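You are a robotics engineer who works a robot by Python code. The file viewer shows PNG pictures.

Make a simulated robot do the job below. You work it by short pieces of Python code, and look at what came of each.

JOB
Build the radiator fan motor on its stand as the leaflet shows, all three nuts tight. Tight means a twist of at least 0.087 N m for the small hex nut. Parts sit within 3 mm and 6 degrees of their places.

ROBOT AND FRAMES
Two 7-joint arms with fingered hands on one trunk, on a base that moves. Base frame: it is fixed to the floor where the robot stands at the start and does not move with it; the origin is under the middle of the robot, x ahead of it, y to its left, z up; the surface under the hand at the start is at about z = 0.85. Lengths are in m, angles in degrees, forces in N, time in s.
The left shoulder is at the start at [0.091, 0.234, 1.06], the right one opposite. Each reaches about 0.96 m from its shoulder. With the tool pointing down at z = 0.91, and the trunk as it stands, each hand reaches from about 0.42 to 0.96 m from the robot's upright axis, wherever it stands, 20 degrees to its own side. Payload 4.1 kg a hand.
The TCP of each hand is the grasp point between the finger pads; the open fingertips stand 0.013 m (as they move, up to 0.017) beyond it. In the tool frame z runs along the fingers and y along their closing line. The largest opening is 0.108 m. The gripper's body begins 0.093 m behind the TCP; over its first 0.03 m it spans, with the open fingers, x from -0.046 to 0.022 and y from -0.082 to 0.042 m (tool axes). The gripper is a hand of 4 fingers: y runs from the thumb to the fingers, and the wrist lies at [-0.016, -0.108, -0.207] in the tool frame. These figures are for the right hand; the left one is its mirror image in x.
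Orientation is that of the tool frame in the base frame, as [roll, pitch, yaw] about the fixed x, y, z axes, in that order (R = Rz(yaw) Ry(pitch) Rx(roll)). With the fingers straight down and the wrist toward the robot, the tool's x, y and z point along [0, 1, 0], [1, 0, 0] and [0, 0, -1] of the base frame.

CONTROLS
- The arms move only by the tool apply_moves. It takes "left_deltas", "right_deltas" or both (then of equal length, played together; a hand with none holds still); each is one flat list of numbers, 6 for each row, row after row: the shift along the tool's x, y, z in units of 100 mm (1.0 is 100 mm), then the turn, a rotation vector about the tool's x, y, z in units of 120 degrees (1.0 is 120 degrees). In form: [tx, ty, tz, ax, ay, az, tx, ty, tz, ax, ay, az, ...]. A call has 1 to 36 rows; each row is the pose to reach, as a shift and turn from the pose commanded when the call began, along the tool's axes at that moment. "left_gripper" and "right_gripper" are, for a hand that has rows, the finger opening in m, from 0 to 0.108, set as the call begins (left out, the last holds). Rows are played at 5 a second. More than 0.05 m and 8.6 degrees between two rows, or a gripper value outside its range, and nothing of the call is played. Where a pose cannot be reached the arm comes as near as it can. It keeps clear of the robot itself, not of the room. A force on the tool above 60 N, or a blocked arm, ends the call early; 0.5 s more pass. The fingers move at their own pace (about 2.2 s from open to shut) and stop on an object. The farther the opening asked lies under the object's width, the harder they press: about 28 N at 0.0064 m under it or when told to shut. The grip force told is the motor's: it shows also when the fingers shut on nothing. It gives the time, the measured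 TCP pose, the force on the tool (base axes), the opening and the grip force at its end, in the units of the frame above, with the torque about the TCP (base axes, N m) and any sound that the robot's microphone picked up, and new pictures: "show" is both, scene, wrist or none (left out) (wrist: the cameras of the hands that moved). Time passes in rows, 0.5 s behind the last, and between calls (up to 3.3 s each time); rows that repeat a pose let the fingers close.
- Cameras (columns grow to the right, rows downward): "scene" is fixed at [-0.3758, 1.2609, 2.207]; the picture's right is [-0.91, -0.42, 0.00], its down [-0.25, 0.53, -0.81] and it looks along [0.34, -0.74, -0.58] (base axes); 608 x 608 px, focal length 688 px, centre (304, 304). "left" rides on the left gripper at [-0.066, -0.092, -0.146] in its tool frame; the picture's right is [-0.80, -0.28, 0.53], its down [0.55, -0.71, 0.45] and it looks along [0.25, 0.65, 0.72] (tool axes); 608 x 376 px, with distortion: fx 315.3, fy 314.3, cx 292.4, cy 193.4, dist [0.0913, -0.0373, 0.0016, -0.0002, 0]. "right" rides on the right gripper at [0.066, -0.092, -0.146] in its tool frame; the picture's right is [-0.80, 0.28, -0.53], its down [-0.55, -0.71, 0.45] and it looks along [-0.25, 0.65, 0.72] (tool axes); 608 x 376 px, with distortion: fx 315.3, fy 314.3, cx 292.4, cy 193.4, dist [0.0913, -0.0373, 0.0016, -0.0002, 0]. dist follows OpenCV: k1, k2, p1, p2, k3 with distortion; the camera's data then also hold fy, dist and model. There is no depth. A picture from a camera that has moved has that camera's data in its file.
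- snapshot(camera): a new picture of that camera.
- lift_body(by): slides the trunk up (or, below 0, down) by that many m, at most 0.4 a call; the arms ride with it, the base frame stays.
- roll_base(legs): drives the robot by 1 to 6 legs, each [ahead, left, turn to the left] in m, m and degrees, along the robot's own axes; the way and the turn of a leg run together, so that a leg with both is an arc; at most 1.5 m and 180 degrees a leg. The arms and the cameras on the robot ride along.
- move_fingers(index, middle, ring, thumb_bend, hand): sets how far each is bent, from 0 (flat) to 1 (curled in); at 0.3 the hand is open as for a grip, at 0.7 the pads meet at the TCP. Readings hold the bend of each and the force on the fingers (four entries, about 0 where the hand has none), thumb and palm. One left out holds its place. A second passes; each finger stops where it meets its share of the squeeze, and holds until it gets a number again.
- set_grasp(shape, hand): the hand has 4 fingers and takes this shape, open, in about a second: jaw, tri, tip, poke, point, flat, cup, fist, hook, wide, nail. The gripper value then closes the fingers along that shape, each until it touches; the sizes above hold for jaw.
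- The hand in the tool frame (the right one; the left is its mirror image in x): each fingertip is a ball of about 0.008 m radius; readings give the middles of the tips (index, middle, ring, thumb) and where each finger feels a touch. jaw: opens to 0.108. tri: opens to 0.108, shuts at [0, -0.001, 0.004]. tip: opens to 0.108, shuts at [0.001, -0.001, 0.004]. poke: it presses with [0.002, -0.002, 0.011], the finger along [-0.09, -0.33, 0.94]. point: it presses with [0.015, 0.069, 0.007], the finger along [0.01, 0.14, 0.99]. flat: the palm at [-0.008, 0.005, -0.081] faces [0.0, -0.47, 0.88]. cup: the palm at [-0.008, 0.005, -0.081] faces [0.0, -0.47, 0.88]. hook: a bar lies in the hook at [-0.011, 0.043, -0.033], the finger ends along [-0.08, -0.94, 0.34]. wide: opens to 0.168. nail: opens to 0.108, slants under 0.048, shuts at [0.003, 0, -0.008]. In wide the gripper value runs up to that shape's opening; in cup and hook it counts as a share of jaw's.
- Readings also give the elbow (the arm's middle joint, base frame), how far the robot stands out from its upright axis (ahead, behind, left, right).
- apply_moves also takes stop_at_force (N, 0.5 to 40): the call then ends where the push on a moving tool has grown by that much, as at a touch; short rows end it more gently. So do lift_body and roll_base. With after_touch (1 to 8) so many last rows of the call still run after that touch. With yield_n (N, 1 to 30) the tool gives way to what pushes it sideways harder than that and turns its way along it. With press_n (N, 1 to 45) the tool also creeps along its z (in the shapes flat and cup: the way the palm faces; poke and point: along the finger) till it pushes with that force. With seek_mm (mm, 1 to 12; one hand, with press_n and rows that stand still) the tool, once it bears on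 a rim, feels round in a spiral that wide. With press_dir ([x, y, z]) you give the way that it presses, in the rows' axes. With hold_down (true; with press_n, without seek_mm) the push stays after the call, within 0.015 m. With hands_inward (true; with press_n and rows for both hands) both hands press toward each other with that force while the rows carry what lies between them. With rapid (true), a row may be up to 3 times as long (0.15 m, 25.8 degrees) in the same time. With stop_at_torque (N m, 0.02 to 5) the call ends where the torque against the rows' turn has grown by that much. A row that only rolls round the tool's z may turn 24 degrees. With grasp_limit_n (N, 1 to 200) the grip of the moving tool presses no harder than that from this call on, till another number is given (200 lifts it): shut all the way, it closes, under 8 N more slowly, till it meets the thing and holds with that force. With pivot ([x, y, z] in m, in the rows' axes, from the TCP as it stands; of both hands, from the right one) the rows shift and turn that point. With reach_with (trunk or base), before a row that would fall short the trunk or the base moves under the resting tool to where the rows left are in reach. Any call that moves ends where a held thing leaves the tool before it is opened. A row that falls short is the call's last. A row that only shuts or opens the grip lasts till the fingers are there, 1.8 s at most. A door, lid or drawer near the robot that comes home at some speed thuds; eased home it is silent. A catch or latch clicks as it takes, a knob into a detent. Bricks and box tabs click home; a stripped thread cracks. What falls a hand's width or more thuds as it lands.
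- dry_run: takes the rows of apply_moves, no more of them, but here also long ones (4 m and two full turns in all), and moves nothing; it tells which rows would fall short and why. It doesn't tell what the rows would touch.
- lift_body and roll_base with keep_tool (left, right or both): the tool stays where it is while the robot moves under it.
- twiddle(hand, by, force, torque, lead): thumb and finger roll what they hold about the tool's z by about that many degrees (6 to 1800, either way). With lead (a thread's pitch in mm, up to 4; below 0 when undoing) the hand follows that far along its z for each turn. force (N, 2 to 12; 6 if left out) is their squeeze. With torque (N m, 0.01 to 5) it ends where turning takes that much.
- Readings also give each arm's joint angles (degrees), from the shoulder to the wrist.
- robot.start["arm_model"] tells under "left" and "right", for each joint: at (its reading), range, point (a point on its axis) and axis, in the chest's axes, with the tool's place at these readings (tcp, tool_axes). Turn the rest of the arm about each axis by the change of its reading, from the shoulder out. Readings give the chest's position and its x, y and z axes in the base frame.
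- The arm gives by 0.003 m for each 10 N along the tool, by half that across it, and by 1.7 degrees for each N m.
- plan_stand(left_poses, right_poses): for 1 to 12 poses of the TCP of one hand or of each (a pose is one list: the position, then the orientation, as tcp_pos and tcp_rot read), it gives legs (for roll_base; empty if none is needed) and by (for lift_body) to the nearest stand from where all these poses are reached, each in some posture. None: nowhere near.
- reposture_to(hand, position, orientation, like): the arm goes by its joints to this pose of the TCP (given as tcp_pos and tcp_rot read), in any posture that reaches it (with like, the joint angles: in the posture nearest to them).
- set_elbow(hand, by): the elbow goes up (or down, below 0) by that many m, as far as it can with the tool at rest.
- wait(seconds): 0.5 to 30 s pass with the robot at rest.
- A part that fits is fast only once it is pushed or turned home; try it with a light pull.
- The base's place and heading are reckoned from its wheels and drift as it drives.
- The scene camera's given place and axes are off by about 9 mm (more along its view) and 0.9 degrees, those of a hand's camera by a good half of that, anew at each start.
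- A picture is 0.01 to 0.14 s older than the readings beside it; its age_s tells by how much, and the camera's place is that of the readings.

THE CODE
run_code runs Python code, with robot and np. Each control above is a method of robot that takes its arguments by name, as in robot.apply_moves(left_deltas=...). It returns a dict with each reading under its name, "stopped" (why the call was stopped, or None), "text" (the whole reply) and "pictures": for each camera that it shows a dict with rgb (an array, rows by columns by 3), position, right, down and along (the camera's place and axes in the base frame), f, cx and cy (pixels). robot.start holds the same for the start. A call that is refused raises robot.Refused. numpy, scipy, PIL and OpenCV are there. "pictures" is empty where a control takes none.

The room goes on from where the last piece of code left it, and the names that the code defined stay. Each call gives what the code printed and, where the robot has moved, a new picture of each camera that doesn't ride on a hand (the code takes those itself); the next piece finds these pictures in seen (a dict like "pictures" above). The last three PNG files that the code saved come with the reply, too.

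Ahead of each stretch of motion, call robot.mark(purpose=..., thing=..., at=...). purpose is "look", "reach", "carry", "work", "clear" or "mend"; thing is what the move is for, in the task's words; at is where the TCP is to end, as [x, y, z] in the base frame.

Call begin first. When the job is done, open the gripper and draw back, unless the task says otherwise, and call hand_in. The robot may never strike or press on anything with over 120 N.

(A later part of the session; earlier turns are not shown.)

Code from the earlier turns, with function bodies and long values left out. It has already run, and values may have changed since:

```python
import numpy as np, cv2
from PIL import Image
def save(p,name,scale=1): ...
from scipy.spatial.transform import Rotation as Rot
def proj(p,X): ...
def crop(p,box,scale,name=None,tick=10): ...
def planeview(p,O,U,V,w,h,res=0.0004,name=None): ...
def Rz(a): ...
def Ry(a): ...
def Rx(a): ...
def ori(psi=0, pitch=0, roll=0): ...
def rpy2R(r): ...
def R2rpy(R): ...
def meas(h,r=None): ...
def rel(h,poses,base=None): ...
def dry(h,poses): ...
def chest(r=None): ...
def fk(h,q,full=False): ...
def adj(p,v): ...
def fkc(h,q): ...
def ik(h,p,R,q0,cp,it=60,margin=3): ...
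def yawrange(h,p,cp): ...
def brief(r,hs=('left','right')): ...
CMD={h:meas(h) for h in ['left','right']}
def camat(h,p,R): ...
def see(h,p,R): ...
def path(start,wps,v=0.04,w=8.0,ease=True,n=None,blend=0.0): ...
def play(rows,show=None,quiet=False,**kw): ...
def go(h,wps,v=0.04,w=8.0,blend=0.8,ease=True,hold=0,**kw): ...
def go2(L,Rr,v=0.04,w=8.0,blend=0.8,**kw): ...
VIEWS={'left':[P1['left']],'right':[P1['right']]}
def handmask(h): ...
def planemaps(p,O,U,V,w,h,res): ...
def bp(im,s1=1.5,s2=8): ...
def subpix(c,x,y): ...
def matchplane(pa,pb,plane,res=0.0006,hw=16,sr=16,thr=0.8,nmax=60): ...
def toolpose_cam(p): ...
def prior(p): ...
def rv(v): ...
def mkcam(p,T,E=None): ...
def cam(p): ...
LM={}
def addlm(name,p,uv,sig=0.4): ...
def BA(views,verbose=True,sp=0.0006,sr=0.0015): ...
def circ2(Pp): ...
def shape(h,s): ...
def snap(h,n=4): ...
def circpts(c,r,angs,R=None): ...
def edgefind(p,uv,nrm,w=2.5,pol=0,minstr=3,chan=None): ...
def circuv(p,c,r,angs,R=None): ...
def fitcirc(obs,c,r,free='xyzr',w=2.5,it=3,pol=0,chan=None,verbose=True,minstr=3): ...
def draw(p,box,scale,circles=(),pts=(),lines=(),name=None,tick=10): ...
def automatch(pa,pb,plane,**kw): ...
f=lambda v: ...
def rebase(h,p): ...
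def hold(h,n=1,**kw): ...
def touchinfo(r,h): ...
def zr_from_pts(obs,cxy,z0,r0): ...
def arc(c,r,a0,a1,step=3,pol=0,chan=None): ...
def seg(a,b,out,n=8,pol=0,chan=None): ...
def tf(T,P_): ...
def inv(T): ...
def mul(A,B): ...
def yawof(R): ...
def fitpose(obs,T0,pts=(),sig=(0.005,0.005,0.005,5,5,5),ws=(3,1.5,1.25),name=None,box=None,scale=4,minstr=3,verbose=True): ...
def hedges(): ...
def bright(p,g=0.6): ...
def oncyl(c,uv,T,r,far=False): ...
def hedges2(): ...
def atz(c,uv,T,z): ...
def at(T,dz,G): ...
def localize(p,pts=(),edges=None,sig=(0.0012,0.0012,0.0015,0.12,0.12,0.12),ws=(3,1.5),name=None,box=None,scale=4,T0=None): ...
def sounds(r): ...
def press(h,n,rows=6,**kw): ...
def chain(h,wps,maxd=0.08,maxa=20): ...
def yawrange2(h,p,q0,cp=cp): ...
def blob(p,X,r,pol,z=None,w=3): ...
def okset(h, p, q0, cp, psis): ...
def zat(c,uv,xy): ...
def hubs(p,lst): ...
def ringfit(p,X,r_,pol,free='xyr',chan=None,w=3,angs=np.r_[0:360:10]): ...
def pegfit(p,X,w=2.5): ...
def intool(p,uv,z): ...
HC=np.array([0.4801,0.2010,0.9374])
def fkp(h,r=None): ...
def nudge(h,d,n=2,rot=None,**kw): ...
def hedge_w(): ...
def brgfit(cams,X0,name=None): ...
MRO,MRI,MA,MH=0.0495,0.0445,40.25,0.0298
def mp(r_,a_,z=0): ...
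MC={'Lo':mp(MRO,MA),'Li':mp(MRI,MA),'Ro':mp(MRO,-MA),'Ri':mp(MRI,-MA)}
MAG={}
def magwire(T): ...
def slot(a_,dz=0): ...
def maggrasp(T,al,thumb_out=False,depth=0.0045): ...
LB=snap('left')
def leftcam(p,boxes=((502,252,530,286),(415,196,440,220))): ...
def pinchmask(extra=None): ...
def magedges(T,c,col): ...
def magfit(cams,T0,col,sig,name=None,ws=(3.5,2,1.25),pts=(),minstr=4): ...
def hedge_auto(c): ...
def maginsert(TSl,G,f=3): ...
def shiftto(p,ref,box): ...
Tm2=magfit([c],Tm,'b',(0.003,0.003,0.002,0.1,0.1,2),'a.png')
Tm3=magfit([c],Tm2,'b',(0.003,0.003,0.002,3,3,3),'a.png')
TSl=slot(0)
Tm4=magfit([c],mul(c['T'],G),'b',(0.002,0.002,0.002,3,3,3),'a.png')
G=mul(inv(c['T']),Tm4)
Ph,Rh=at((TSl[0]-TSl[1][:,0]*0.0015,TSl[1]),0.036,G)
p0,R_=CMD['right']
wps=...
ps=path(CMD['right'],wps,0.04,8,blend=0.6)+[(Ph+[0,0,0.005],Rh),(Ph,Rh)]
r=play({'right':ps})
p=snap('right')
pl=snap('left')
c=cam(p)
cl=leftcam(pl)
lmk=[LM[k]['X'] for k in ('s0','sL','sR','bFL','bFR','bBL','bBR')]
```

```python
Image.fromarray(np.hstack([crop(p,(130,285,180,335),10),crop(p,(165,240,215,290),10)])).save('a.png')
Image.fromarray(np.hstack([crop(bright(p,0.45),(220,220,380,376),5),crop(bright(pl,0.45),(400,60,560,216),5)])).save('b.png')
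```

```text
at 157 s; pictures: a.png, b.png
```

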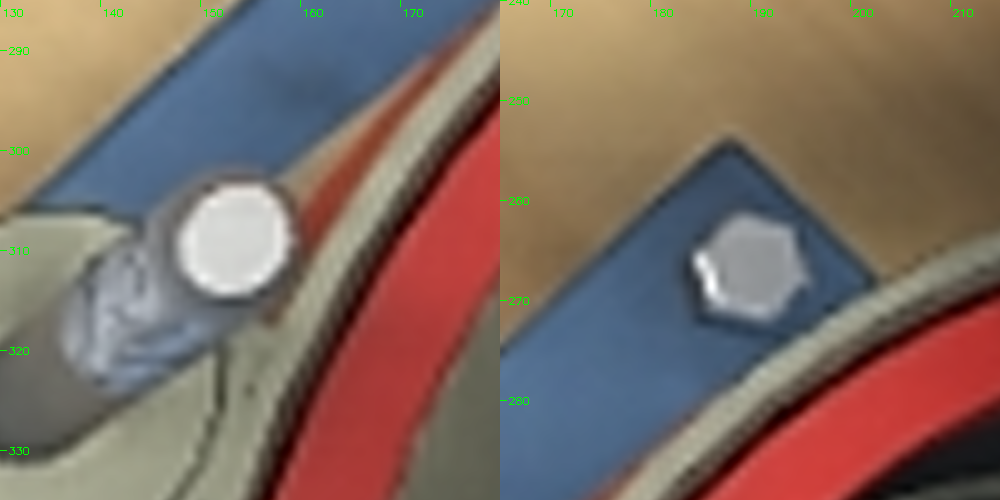

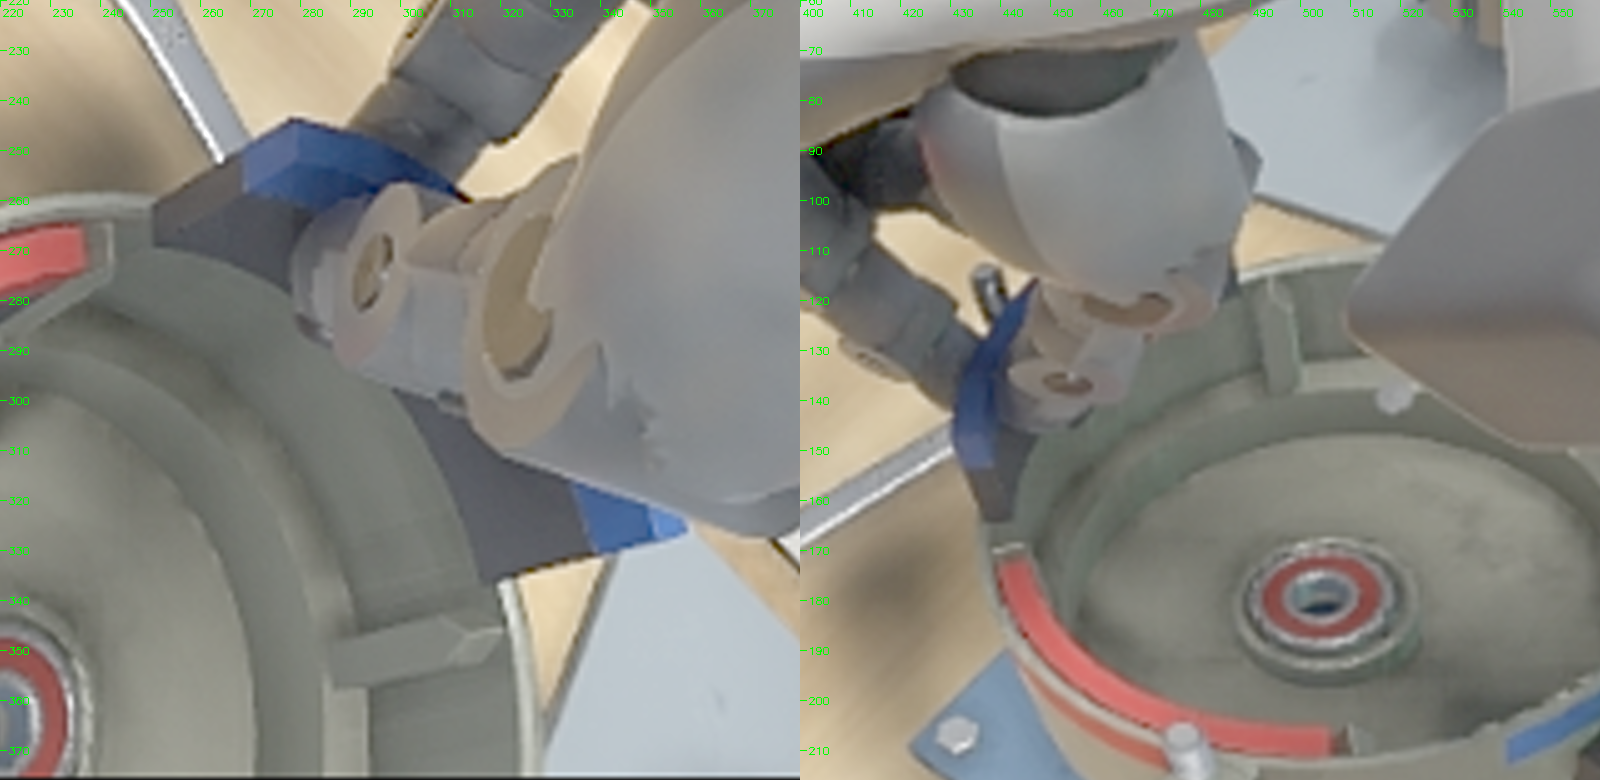

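```python
edges=[arc(HC,0.0518,50,108,3,0),arc(HC,0.0518,-60,-42,3,0),arc(np.r_[HC[:2],0.8984],0.0092,-60,160,12,chan=(-1,0.5,0.5)),arc(np.r_[LM['lL']['X'][:2],HC[2]],0.008,30,200,12,0)]
c=localize(p,pts=[('sL',(153.5,309.0)),('bBL',(190.1,266.7)),('cBL',(188.0,253.5))],edges=edges,name='b.png',box=(100,230,360,376))
cb=bright(c,0.5); cb['emask']=pinchmask(); clb=bright(cl,0.5)
m=np.full((376,608),255,np.uint8); m[:137,438:]=0; m[:146,441:]=0; clb['emask']=m
Tm5=magfit([cb,clb],mul(c['T'],G),'b',(0.001,0.001,0.001,1.5,1.5,1.5),'a.png',ws=(2.5,1.5,1.25))
G=mul(inv(c['T']),Tm5); print(G[0].round(4),Rot.from_matrix(G[1]).as_euler('xyz',degrees=True).round(1))
for k in ('Lob','Rob','Lib','Rib'):
    q=tf(Tm5,MC[k])[0]-HC; print(k,'r %.4f a %.1f z %.4f'%(np.hypot(*q[:2]),np.degrees(np.arctan2(q[1],q[0])),q[2]))
q=tf(Tm5,mp(MRO,0,-MH))[0]-HC; print('mid r',np.hypot(*q[:2]),q[2])
```

```text
localize d [0.3 1.3 0.3] [-0.16  0.08 -0.11] res [[1.2, 1.3], [0.8, 0.4], [0.6, 1.1]]
pose [0.4785 0.2017 0.9726] yaw 0.52 zaxis [ 0.33 -1.4 ] n 65 med px 0.19 sd [0.26 0.17 0.36] [0.22 0.25 0.21]
[-0.0021 -0.0489 -0.0087] [-176.8   -4.2  103.7]
Lob r 0.0491 a 43.3 z 0.0060
Rob r 0.0472 a -39.8 z 0.0044
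Lib r 0.0441 a 43.6 z 0.0059
Rib r 0.0422 a -39.8 z 0.0045
mid r 0.04776650436571003 0.005125208673606552
at 157 s; pictures: b.png, a.png
```

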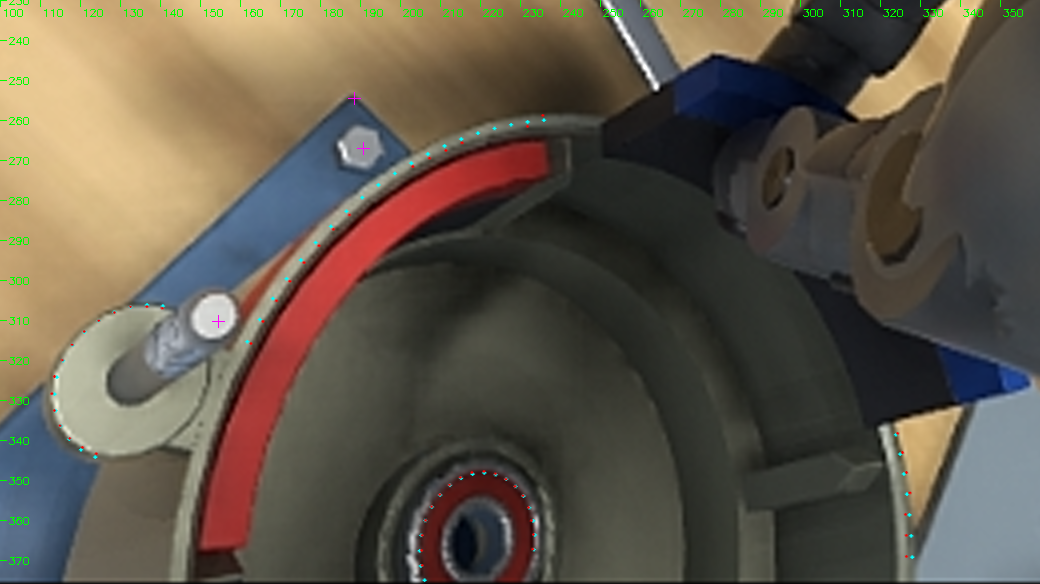

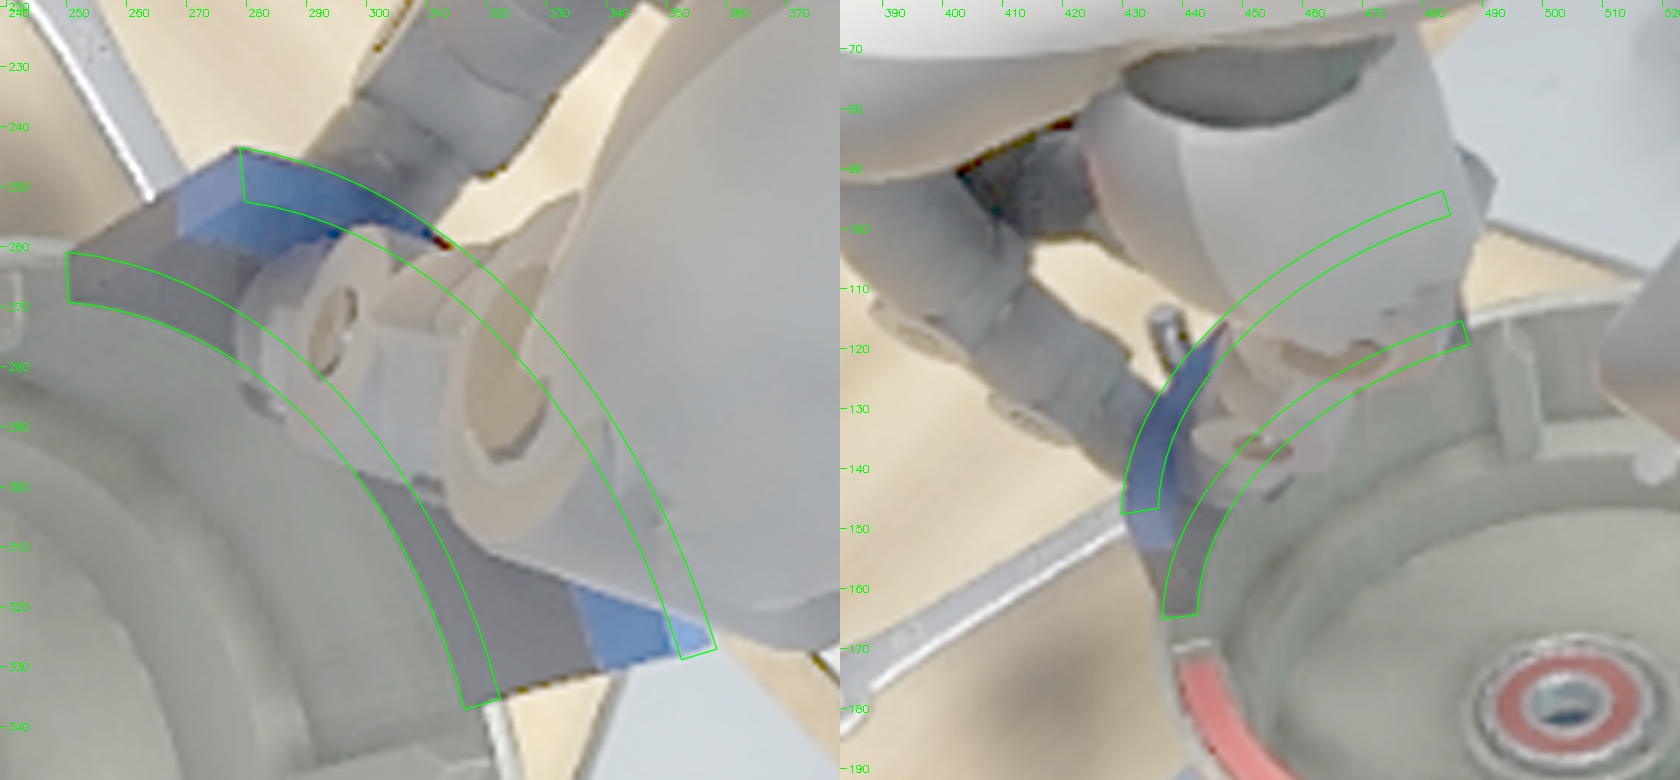

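```python
rebase('right',p)
r=maginsert(TSl,G)
p=snap('right'); pl=snap('left'); c=cam(p); cl=leftcam(pl)
Image.fromarray(np.hstack([crop(bright(p,0.45),(200,200,376,376),5),crop(bright(pl,0.45),(400,60,576,236),5)])).save('b.png')
```

```text
rebase right [ 0.3  1.5 -2.1] [-0.3  -0.07  0.34]
  CMD reset to measured
t=159.4 stopped=stopped in row 9 (right hand): the force on the tool changed by as much as was asked; the commanded pose now lies on the row's line, as far along as the tool got
 right p=[0.5276, 0.2125, 0.9447] rpy=[176.4, 3.7, 103.1] psi=13.3 F=[-2.7, 0.4, 0.0] T=[-0.01, -0.01, 0.0] open=0.0019 gf=15.3 elbow=[0.3665, -0.1528, 1.223] q=[121.1, 7.3, -92.9, 88.4, 75.3, -70.3, 98.8]
  right_touch: [[0.0014, 0.0016, 0.0043], None, None, [0.0002, -0.0046, 0.002]]
  right joints allow a turn about the tool's z of: [20.0, -120.0]
  stopped in row 9 (right hand): the force on the tool changed by as much as was asked; the commanded pose now lies on the row's line, as far along as the tool got
  meas-cmd right [0. 0. 0.] [0. 0. 0.]
 tips [[0.0018, 0.0047, 0.0045], [-0.0088, -0.0011, -0.0632], [-0.0277, -0.0051, -0.0715], [0.0008, -0.01, 0.0026]] ff [13.4, 0.0, 0.1, 0.1, 14.4, 0.0] bend [0.7, 1.0, 1.0, 0.68]
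left shift [ 0.81 -0.03] [0.96, 0.94]
at 159 s; pictures: scene, b.png
```

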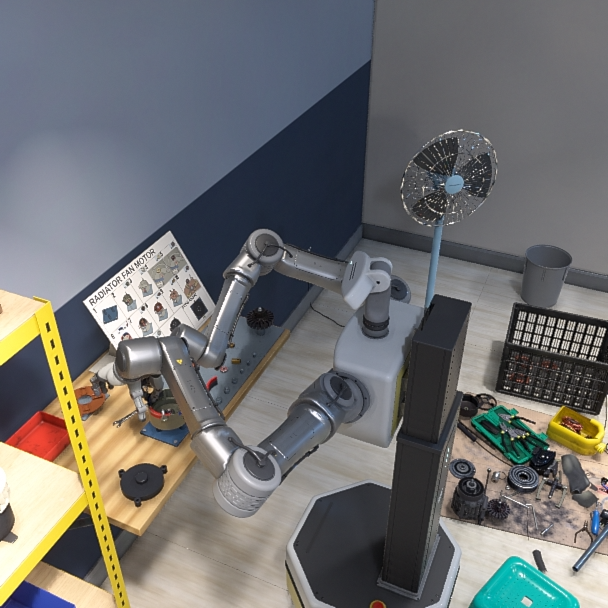

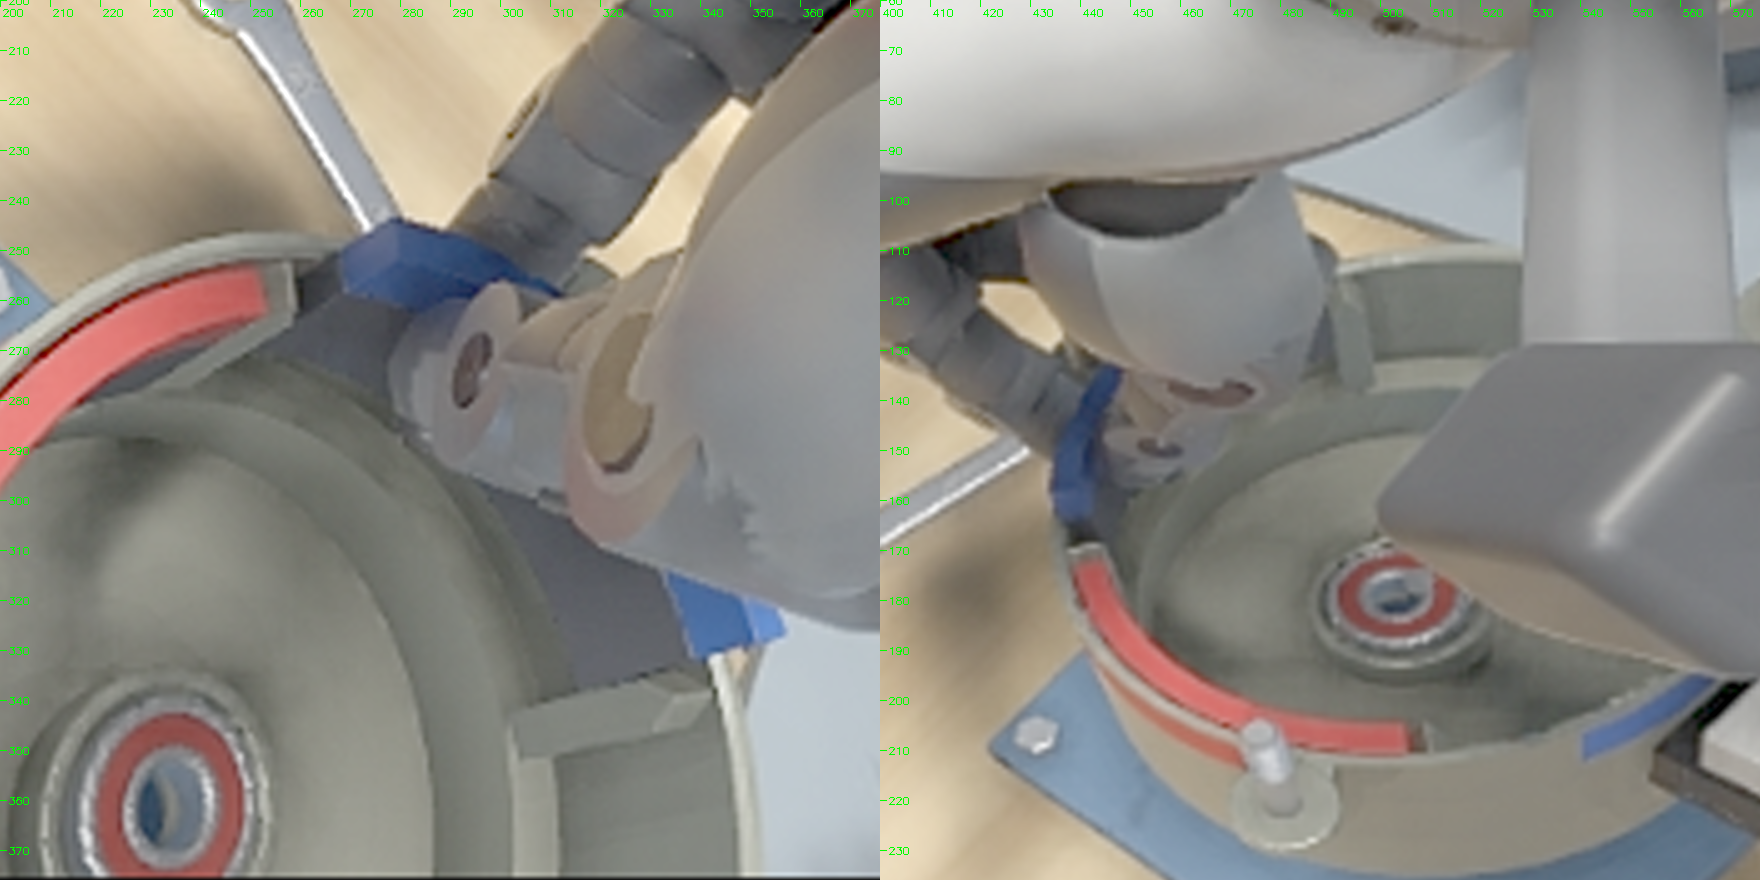

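```python
r=hold('right',2,right_gripper=0.013); sounds(r); touchinfo(r,'right')
p=snap('right'); pl=snap('left'); c=cam(p); cl=leftcam(pl)
Image.fromarray(np.hstack([draw(bright(c,0.45),(200,200,376,376),5),draw(bright(cl,0.45),(400,60,576,236),5,lines=magwire(slot(0,-0.0005)))])).save('b.png')
```

```text
t=161.1 stopped=None
 right p=[0.528, 0.2127, 0.9447] rpy=[176.4, 3.7, 103.1] psi=13.3 F=[-0.1, -0.2, 0.0] T=[0.0, -0.01, -0.03] open=0.0136 gf=0.0 elbow=[0.3665, -0.1528, 1.223] q=[121.1, 7.3, -92.9, 88.4, 75.2, -70.3, 98.8]
  left_mean force: [0.01, 0.26, -0.08]
  right_mean force: [-0.65, -0.38, 0.2]
  right joints allow a turn about the tool's z of: [20.0, -120.0]
  meas-cmd right [0.4 0.2 0. ] [0. 0. 0.]
 tips [[0.0007, 0.0128, 0.0043], [-0.0094, -0.0042, -0.0538], [-0.027, -0.0066, -0.0604], [0.0003, -0.0156, 0.0021]] ff [0.0, 0.1, 0.1, 0.0, 0.2, 0.0] bend [0.66, 0.95, 0.95, 0.65]
left shift [0.93 0.03] [0.95, 0.95]
at 161 s; pictures: scene, b.png
```

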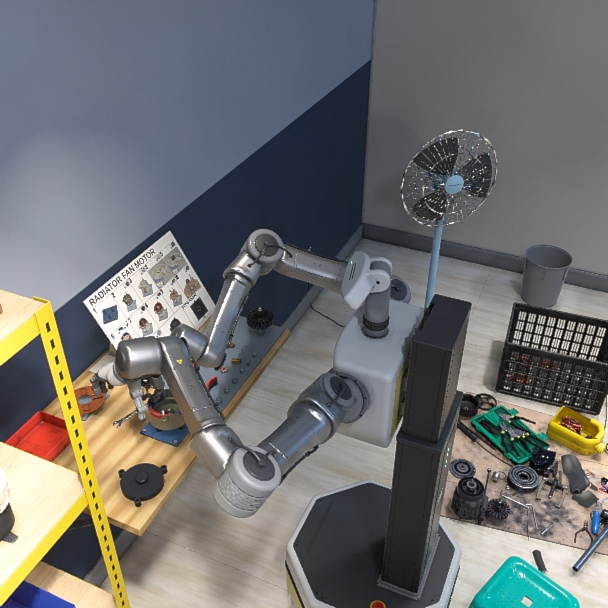

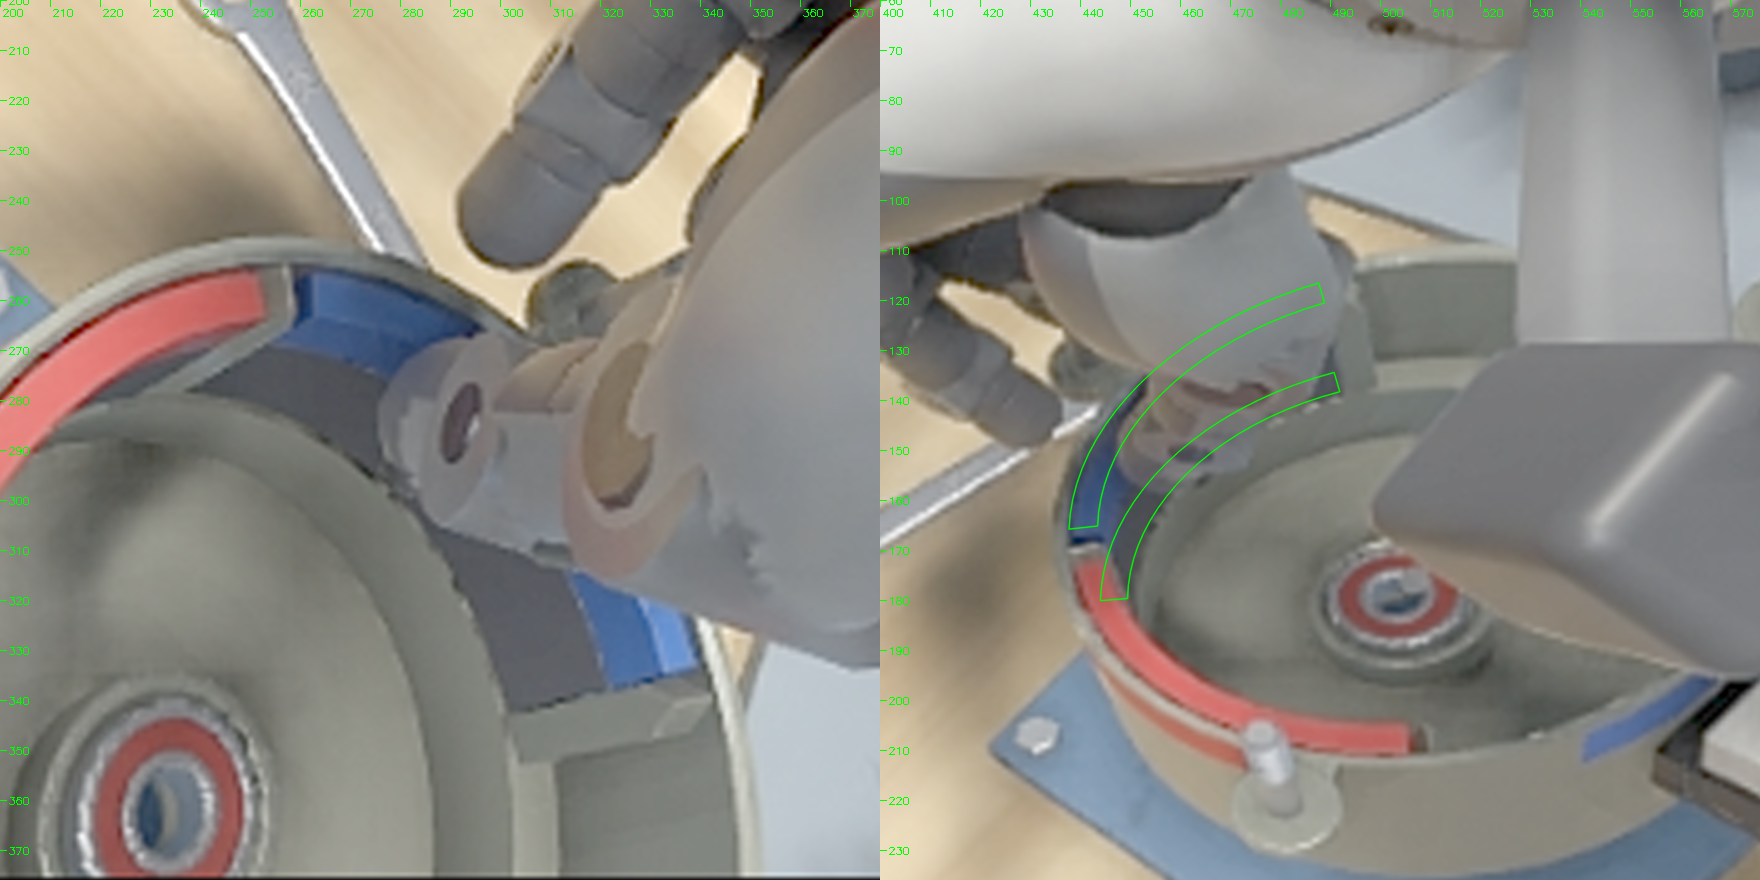

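```python
P,Rr=maggrasp(MAG['BA'],-15,depth=0.0058); print(P.round(4))
p0,R_=CMD['right']
wps=[(p0+[0,0.0005,0.03],R_),(np.r_[p0[0]+0.003,p0[1]-0.008,0.998],ori(11)),(np.array([0.570,0.0,0.995]),ori(-8)),(P+[0,0.006,0.075],Rr),(P+[0,0,0.042],Rr)]
print(chain('right',wps))
robot.mark(purpose='reach',thing='blue magnet',at=P.tolist())
ps=path(CMD['right'],wps,0.04,8,blend=0.6)+[(P+[0,0,0.035],Rr),(P+[0,0,0.032],Rr)]
t=dry('right',ps); print(t[:60]); assert t.startswith('every row')
print(np.round([q[0] for q in ps],3))
r=play({'right':ps},right_gripper=0.02)
p=snap('right'); c=cam(p); c['emask']=pinchmask()
Tm=magfit([c],MAG['BA'],'b',(0.003,0.003,0.0005,0.1,0.1,2),'a.png'); print((Tm[0]-MAG['BA'][0])*1000)
pl=snap('left'); save(pl,'b.png',2)
```

```text
[ 0.5809 -0.0784  0.8835]
every row is in reach
every row is in reach
right fingertips at the last pose, as 
[[ 0.528  0.212  0.965]
 [ 0.531  0.199  0.993]
 [ 0.538  0.166  0.997]
 [ 0.545  0.128  0.997]
 [ 0.552  0.091  0.996]
 [ 0.56   0.054  0.996]
 [ 0.567  0.016  0.995]
 [ 0.573 -0.019  0.985]
 [ 0.578 -0.053  0.968]
 [ 0.581 -0.075  0.942]
 [ 0.581 -0.078  0.926]
 [ 0.581 -0.078  0.919]
 [ 0.581 -0.078  0.916]]
t=164.0 stopped=None
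 right p=[0.5809, -0.0781, 0.9145] rpy=[-179.7, 0.4, 74.3] psi=-15.7 F=[0.7, 0.9, -0.2] T=[0.03, -0.01, -0.01] open=0.02 gf=0.1 elbow=[0.3904, -0.3782, 1.2315] q=[112.2, 40.4, -100.4, 116.9, 71.3, -77.4, 118.8]
  right joints allow a turn about the tool's z of: [110.0, -250.0]
  meas-cmd right [-0.   0.3 -1. ] [-0.3   0.4  -0.16]
pose [ 0.5333 -0.0656  0.8858] yaw -0.10 zaxis [-0.07  0.01] n 72 med px 0.12 sd [0.19 0.2  0.46] [0.09 0.09 0.18]
[-1.50181003 -0.48274513 -0.01712663]
at 164 s; pictures: scene, a.png, b.png
```

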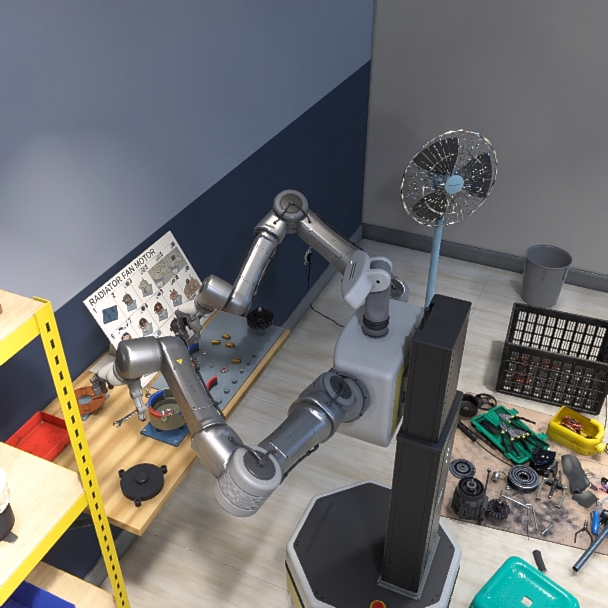

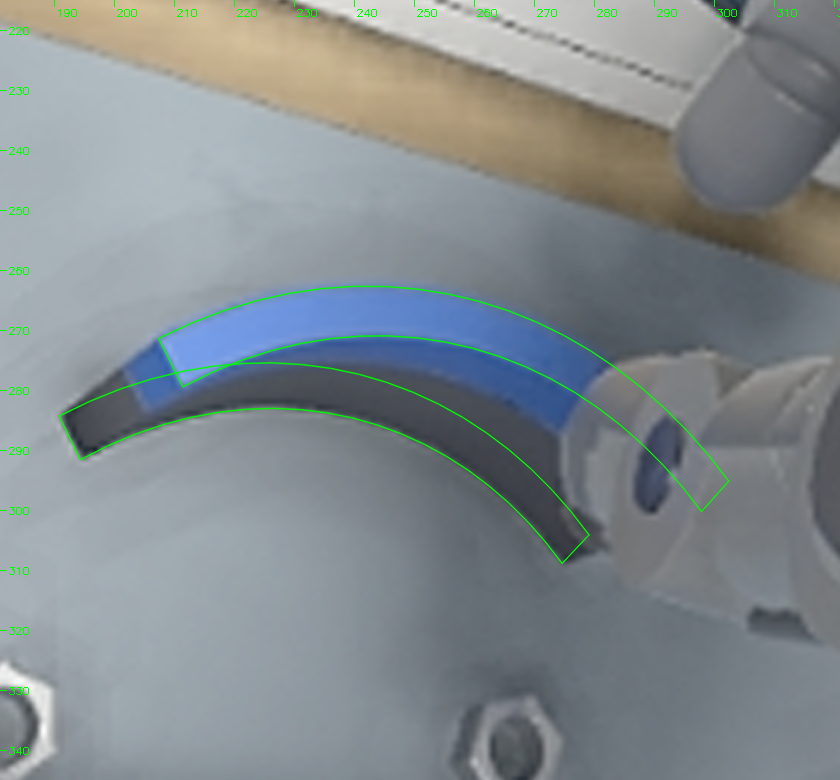

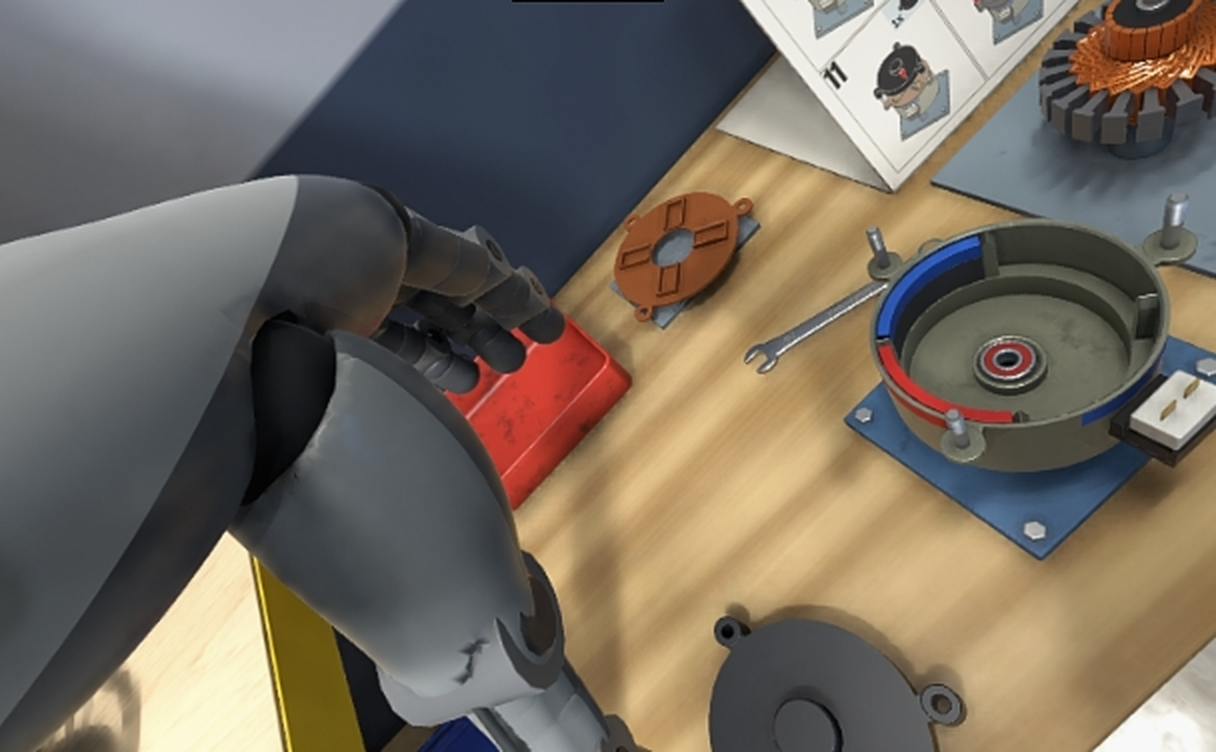

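```python
def magpick(p,Tm,al,col,thumb_out=False):
    rebase('right',p)
    P,Rr=maggrasp(Tm,al,thumb_out,depth=0.0058); print(P.round(4))
    r=go('right',[(P+[0,0,0.012],Rr),(P,Rr)],v=0.012)
    p=snap('right'); c=cam(p); c['emask']=pinchmask()
    Tm2=magfit([c],Tm,col,(0.003,0.003,0.002,0.1,0.1,2),'a.png')
    P2,_=maggrasp(Tm2,al,thumb_out,depth=0.0058); e=P2-c['T'][0]; print('err',(e*1000).round(1))
    if np.linalg.norm(e[:2])>0.003 or abs(e[2])>0.0025: raise RuntimeError('off')
    r=hold('right',1,right_gripper=0.0,grasp_limit_n=15); touchinfo(r,'right')
    p=snap('right'); c=cam(p); c['emask']=pinchmask()
    Tm3=magfit([c],Tm2,col,(0.003,0.003,0.002,3,3,3),'a.png')
    return mul(inv(c['T']),Tm3)
G=magpick(p,Tm,-15,'b'); print(G[0].round(4),Rot.from_matrix(G[1]).as_euler('xyz',degrees=True).round(1))
TSl=slot(180)
Ph,Rh=at((TSl[0]-TSl[1][:,0]*0.0015,TSl[1]),0.036,G); print(Ph.round(4),yawof(Rh))
p0,R_=CMD['right']
wps=[(p0+[0,0,0.03],R_),(p0+[-0.003,0.005,0.08],Rz(10)@R_),(np.array([0.55,-0.03,1.008]),ori(35)),(np.array([0.50,0.06,1.01]),ori(95)),(np.r_[Ph[0]+0.003,Ph[1]-0.02,1.008],Rz(-10)@Rh),(np.r_[Ph[:2],1.0],Rh),(Ph+[0,0,0.012],Rh)]
ps=path(CMD['right'],wps,0.04,8.2,blend=0.6)+[(Ph+[0,0,0.005],Rh),(Ph,Rh)]
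print(len(ps),dry('right',ps)[:300])
```

```text
rebase right [-0.1  0.4 -0.5] [-0.3   0.3  -0.13]
[ 0.5795 -0.0786  0.8835]
t=165.1 stopped=None
 right p=[0.5782, -0.0778, 0.884] rpy=[179.7, 0.1, 74.8] psi=-15.2 F=[-0.2, -0.5, -0.1] T=[-0.01, -0.01, -0.02] open=0.02 gf=0.0 elbow=[0.3972, -0.3774, 1.2188] q=[110.3, 39.5, -102.8, 118.1, 67.2, -76.0, 121.7]
  right joints allow a turn about the tool's z of: [110.0, -70.0]
  meas-cmd right [-1.3  0.8  0.5] [-0.17 -0.26 -0.1 ]
pose [ 0.5334 -0.0661  0.8848] yaw -0.09 zaxis [-0.09  0.05] n 60 med px 0.09 sd [0.39 0.36 0.79] [0.09 0.09 0.23]
err [ 1.4 -0.5 -1.3]
t=166.4 stopped=None
 right p=[0.5782, -0.078, 0.884] rpy=[179.7, 0.1, 74.7] psi=-15.3 F=[-0.4, 0.6, 0.3] T=[0.0, -0.02, -0.03] open=0.0012 gf=14.7 elbow=[0.3972, -0.3774, 1.2188] q=[110.3, 39.5, -102.8, 118.1, 67.2, -76.0, 121.8]
  left_mean force: [0.05, -0.19, -0.08]
  right_mean force: [0.0, 0.27, -0.04]
  right_touch: [[0.0027, 0.0015, 0.0041], None, None, [0.0014, -0.0021, 0.0031]]
  right joints allow a turn about the tool's z of: [110.0, -70.0]
  meas-cmd right [-1.3  0.6  0.5] [-0.18 -0.26 -0.2 ]
 tips [[0.0035, 0.0054, 0.0044], [-0.0083, -0.0037, -0.0532], [-0.0272, -0.008, -0.062], [0.0011, -0.0095, 0.0032]] ff [12.0, 0.0, 0.0, 0.0, 12.0, 0.0] bend [0.7, 0.95, 0.96, 0.69]
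pose [ 0.5314 -0.0631  0.8861] yaw -3.05 zaxis [1.19 6.61] n 28 med px 0.28 sd [0.92 0.8  1.58] [0.52 0.46 0.55]
[ 0.0028 -0.0492 -0.0024] [173.4  -1.   77.8]
[0.4342 0.2143 0.9703] -102.85754225538716
27 right hand would fall short: row 24, 25, 26, 27 (row 24: the arm would meet the robot's body; short by 0.008 m and 161.0 degrees; no clear posture reaches the last pose from here; it does with the base 0.1 m ahead and 0.0 to the left; it does with the tool turned by [29.0, -7.0, 0.0] degrees about t
at 166 s; pictures: scene, a.png
```

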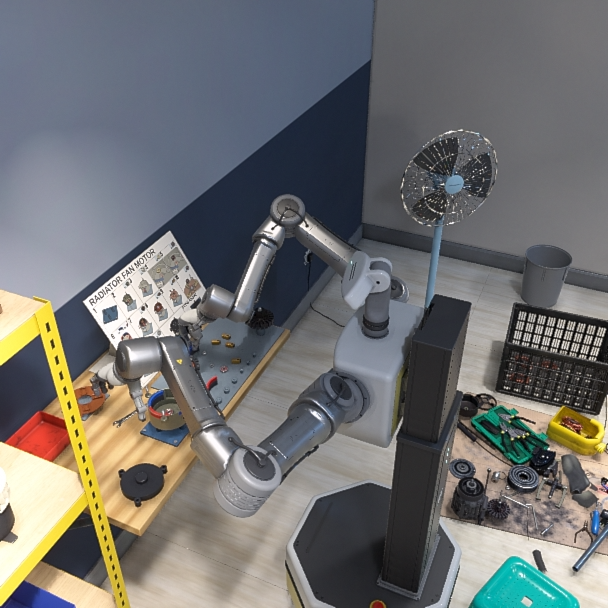

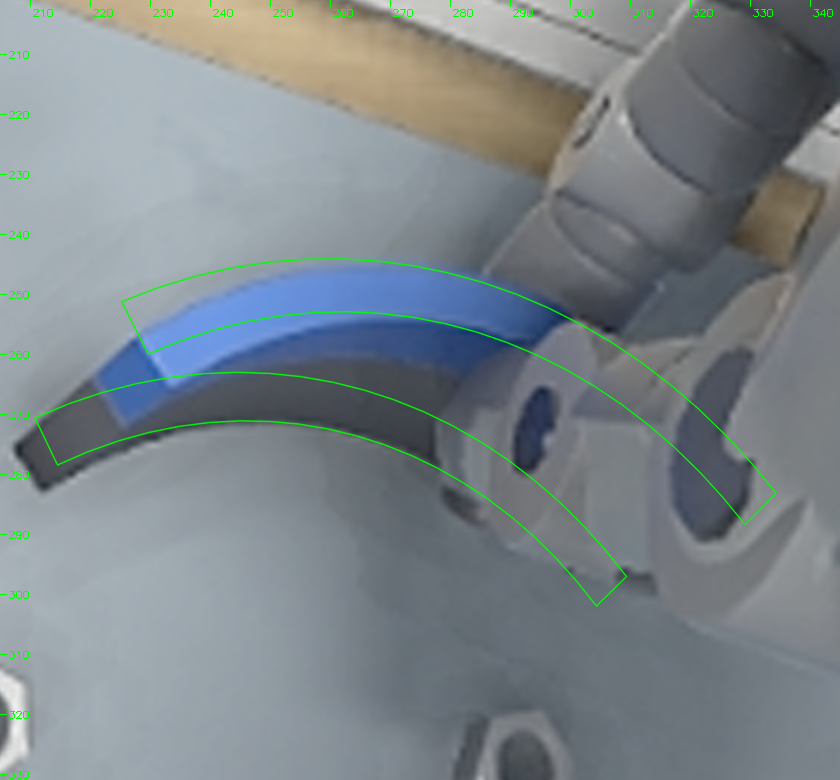

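```python
p=VIEWS['right'][-1]; c=cam(p); c['emask']=pinchmask()
pts=[(c,MC['Lo'],(227.0,256.5)),(c,MC['Li'],(233.3,265.3)),(c,MC['Lob'],(207.3,275.3)),(c,MC['Lib'],(212,282.3))]
T0=(Tm[0]+[0,-0.004,0],Rz(5)@Tm[1])
Tm3=magfit([c],T0,'b',(0.003,0.005,0.002,3,3,5),'a.png',pts=pts+[(c,mp(0.047,-15,-0.005),proj(c,tf(c['T'],np.array([0.002,-0.001,0.0036])))[0])][:0])
G=mul(inv(c['T']),Tm3); print(G[0].round(4),Rot.from_matrix(G[1]).as_euler('xyz',degrees=True).round(1))
q=tf(inv(G),np.array([0.0022,-0.002,0.0038]))[0]; print('pinch in magnet',np.hypot(*q[:2]),np.degrees(np.arctan2(q[1],q[0])),q[2])
Ph,Rh=at((TSl[0]-TSl[1][:,0]*0.0015,TSl[1]),0.036,G); print(Ph.round(4),yawof(Rh)-90+360)
```

```text
pose [ 0.5316 -0.0688  0.8876] yaw 4.76 zaxis [1.75 0.87] n 69 med px 0.13 sd [0.56 0.51 1.06] [0.24 0.24 0.27]
[-0.0027 -0.0476 -0.0039] [179.4  -2.   70. ]
pinch in magnet 0.04605436293387424 -13.665217923440059 -0.0062232245977006054
[0.436  0.2151 0.971 ] 159.41551289482442
at 166 s; pictures: a.png
```

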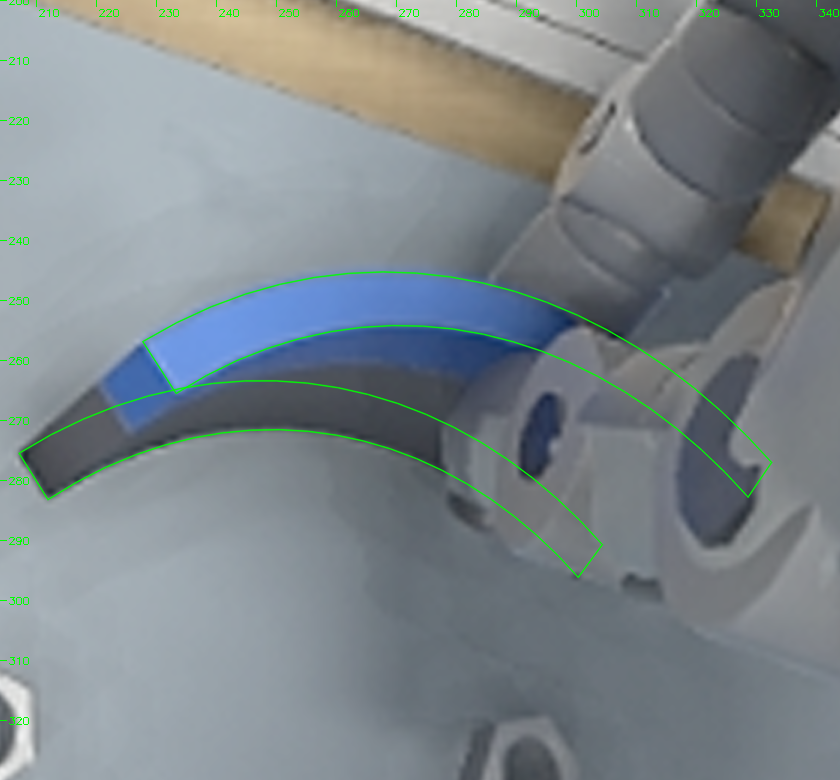

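```python
p0,R_=CMD['right']
wps=[(p0+[0,0,0.03],R_),(p0+[-0.003,0.005,0.08],Rz(10)@R_),(np.array([0.55,-0.03,1.008]),ori(30)),(np.array([0.50,0.06,1.01]),ori(90)),(np.r_[Ph[0]+0.003,Ph[1]-0.02,1.008],Rz(-10)@Rh),(np.r_[Ph[:2],1.0],Rh),(Ph+[0,0,0.012],Rh)]
ps=[(p0+[0,0,0.008],R_)]+path((p0+[0,0,0.008],R_),wps,0.04,8.2,blend=0.6)+[(Ph+[0,0,0.005],Rh),(Ph,Rh)]
t=dry('right',ps); print(len(ps),t[:300]); assert t.startswith('every row')
robot.mark(purpose='carry',thing='blue magnet',at=at(TSl,0.0105,G)[0].tolist())
r=play({'right':ps})
def look2(G=None,g=0.7,name='a.png'):
    p=snap('right'); pl=snap('left'); c=cam(p)
    try: cl=leftcam(pl)
    except Exception as e: print('leftcam',e); cl=dict(cam(LB),rgb=pl['rgb'])
    lmk=[LM[k]['X'] for k in ('s0','sL','sR','bFL','bFR','bBL','bBR')]
    L=magwire(mul(c['T'],G)) if G is not None else ()
    Image.fromarray(np.vstack([draw(bright(q,g),(0,0,608,376),2,circles=[tuple(HC)+(0.0518,)],pts=lmk,lines=L,tick=20) for q in (c,cl)])).save(name)
    return p,pl,c,cl
p,pl,c,cl=look2(G)
```

```text
27 every row is in reach
right fingertips at the last pose, as now bent (base frame): [[0.428, 0.215, 0.968], [0.444, 0.223, 1.026], [0.454, 0.239, 1.033], [0.443, 0.212, 0.969]]
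t=173.1 stopped=None
 right p=[0.4349, 0.2163, 0.9712] rpy=[178.2, -1.0, -110.7] psi=159.3 F=[0.2, 0.1, -0.6] T=[0.01, 0.0, 0.0] open=0.0 gf=14.7 elbow=[0.3668, -0.0989, 1.1519] q=[111.0, -5.0, -61.6, 43.3, 134.2, -97.8, -80.2]
  right_touch: [[0.0002, 0.0025, 0.0045], None, None, [0.0018, -0.0031, 0.0037]]
  right joints allow a turn about the tool's z of: [90.0, 0.0]
  meas-cmd right [-1.1  1.2  0.2] [ 0.28  0.02 -0.12]
left shift [0.98 0.13] [0.9, 0.95]
at 173 s; pictures: scene, a.png
```

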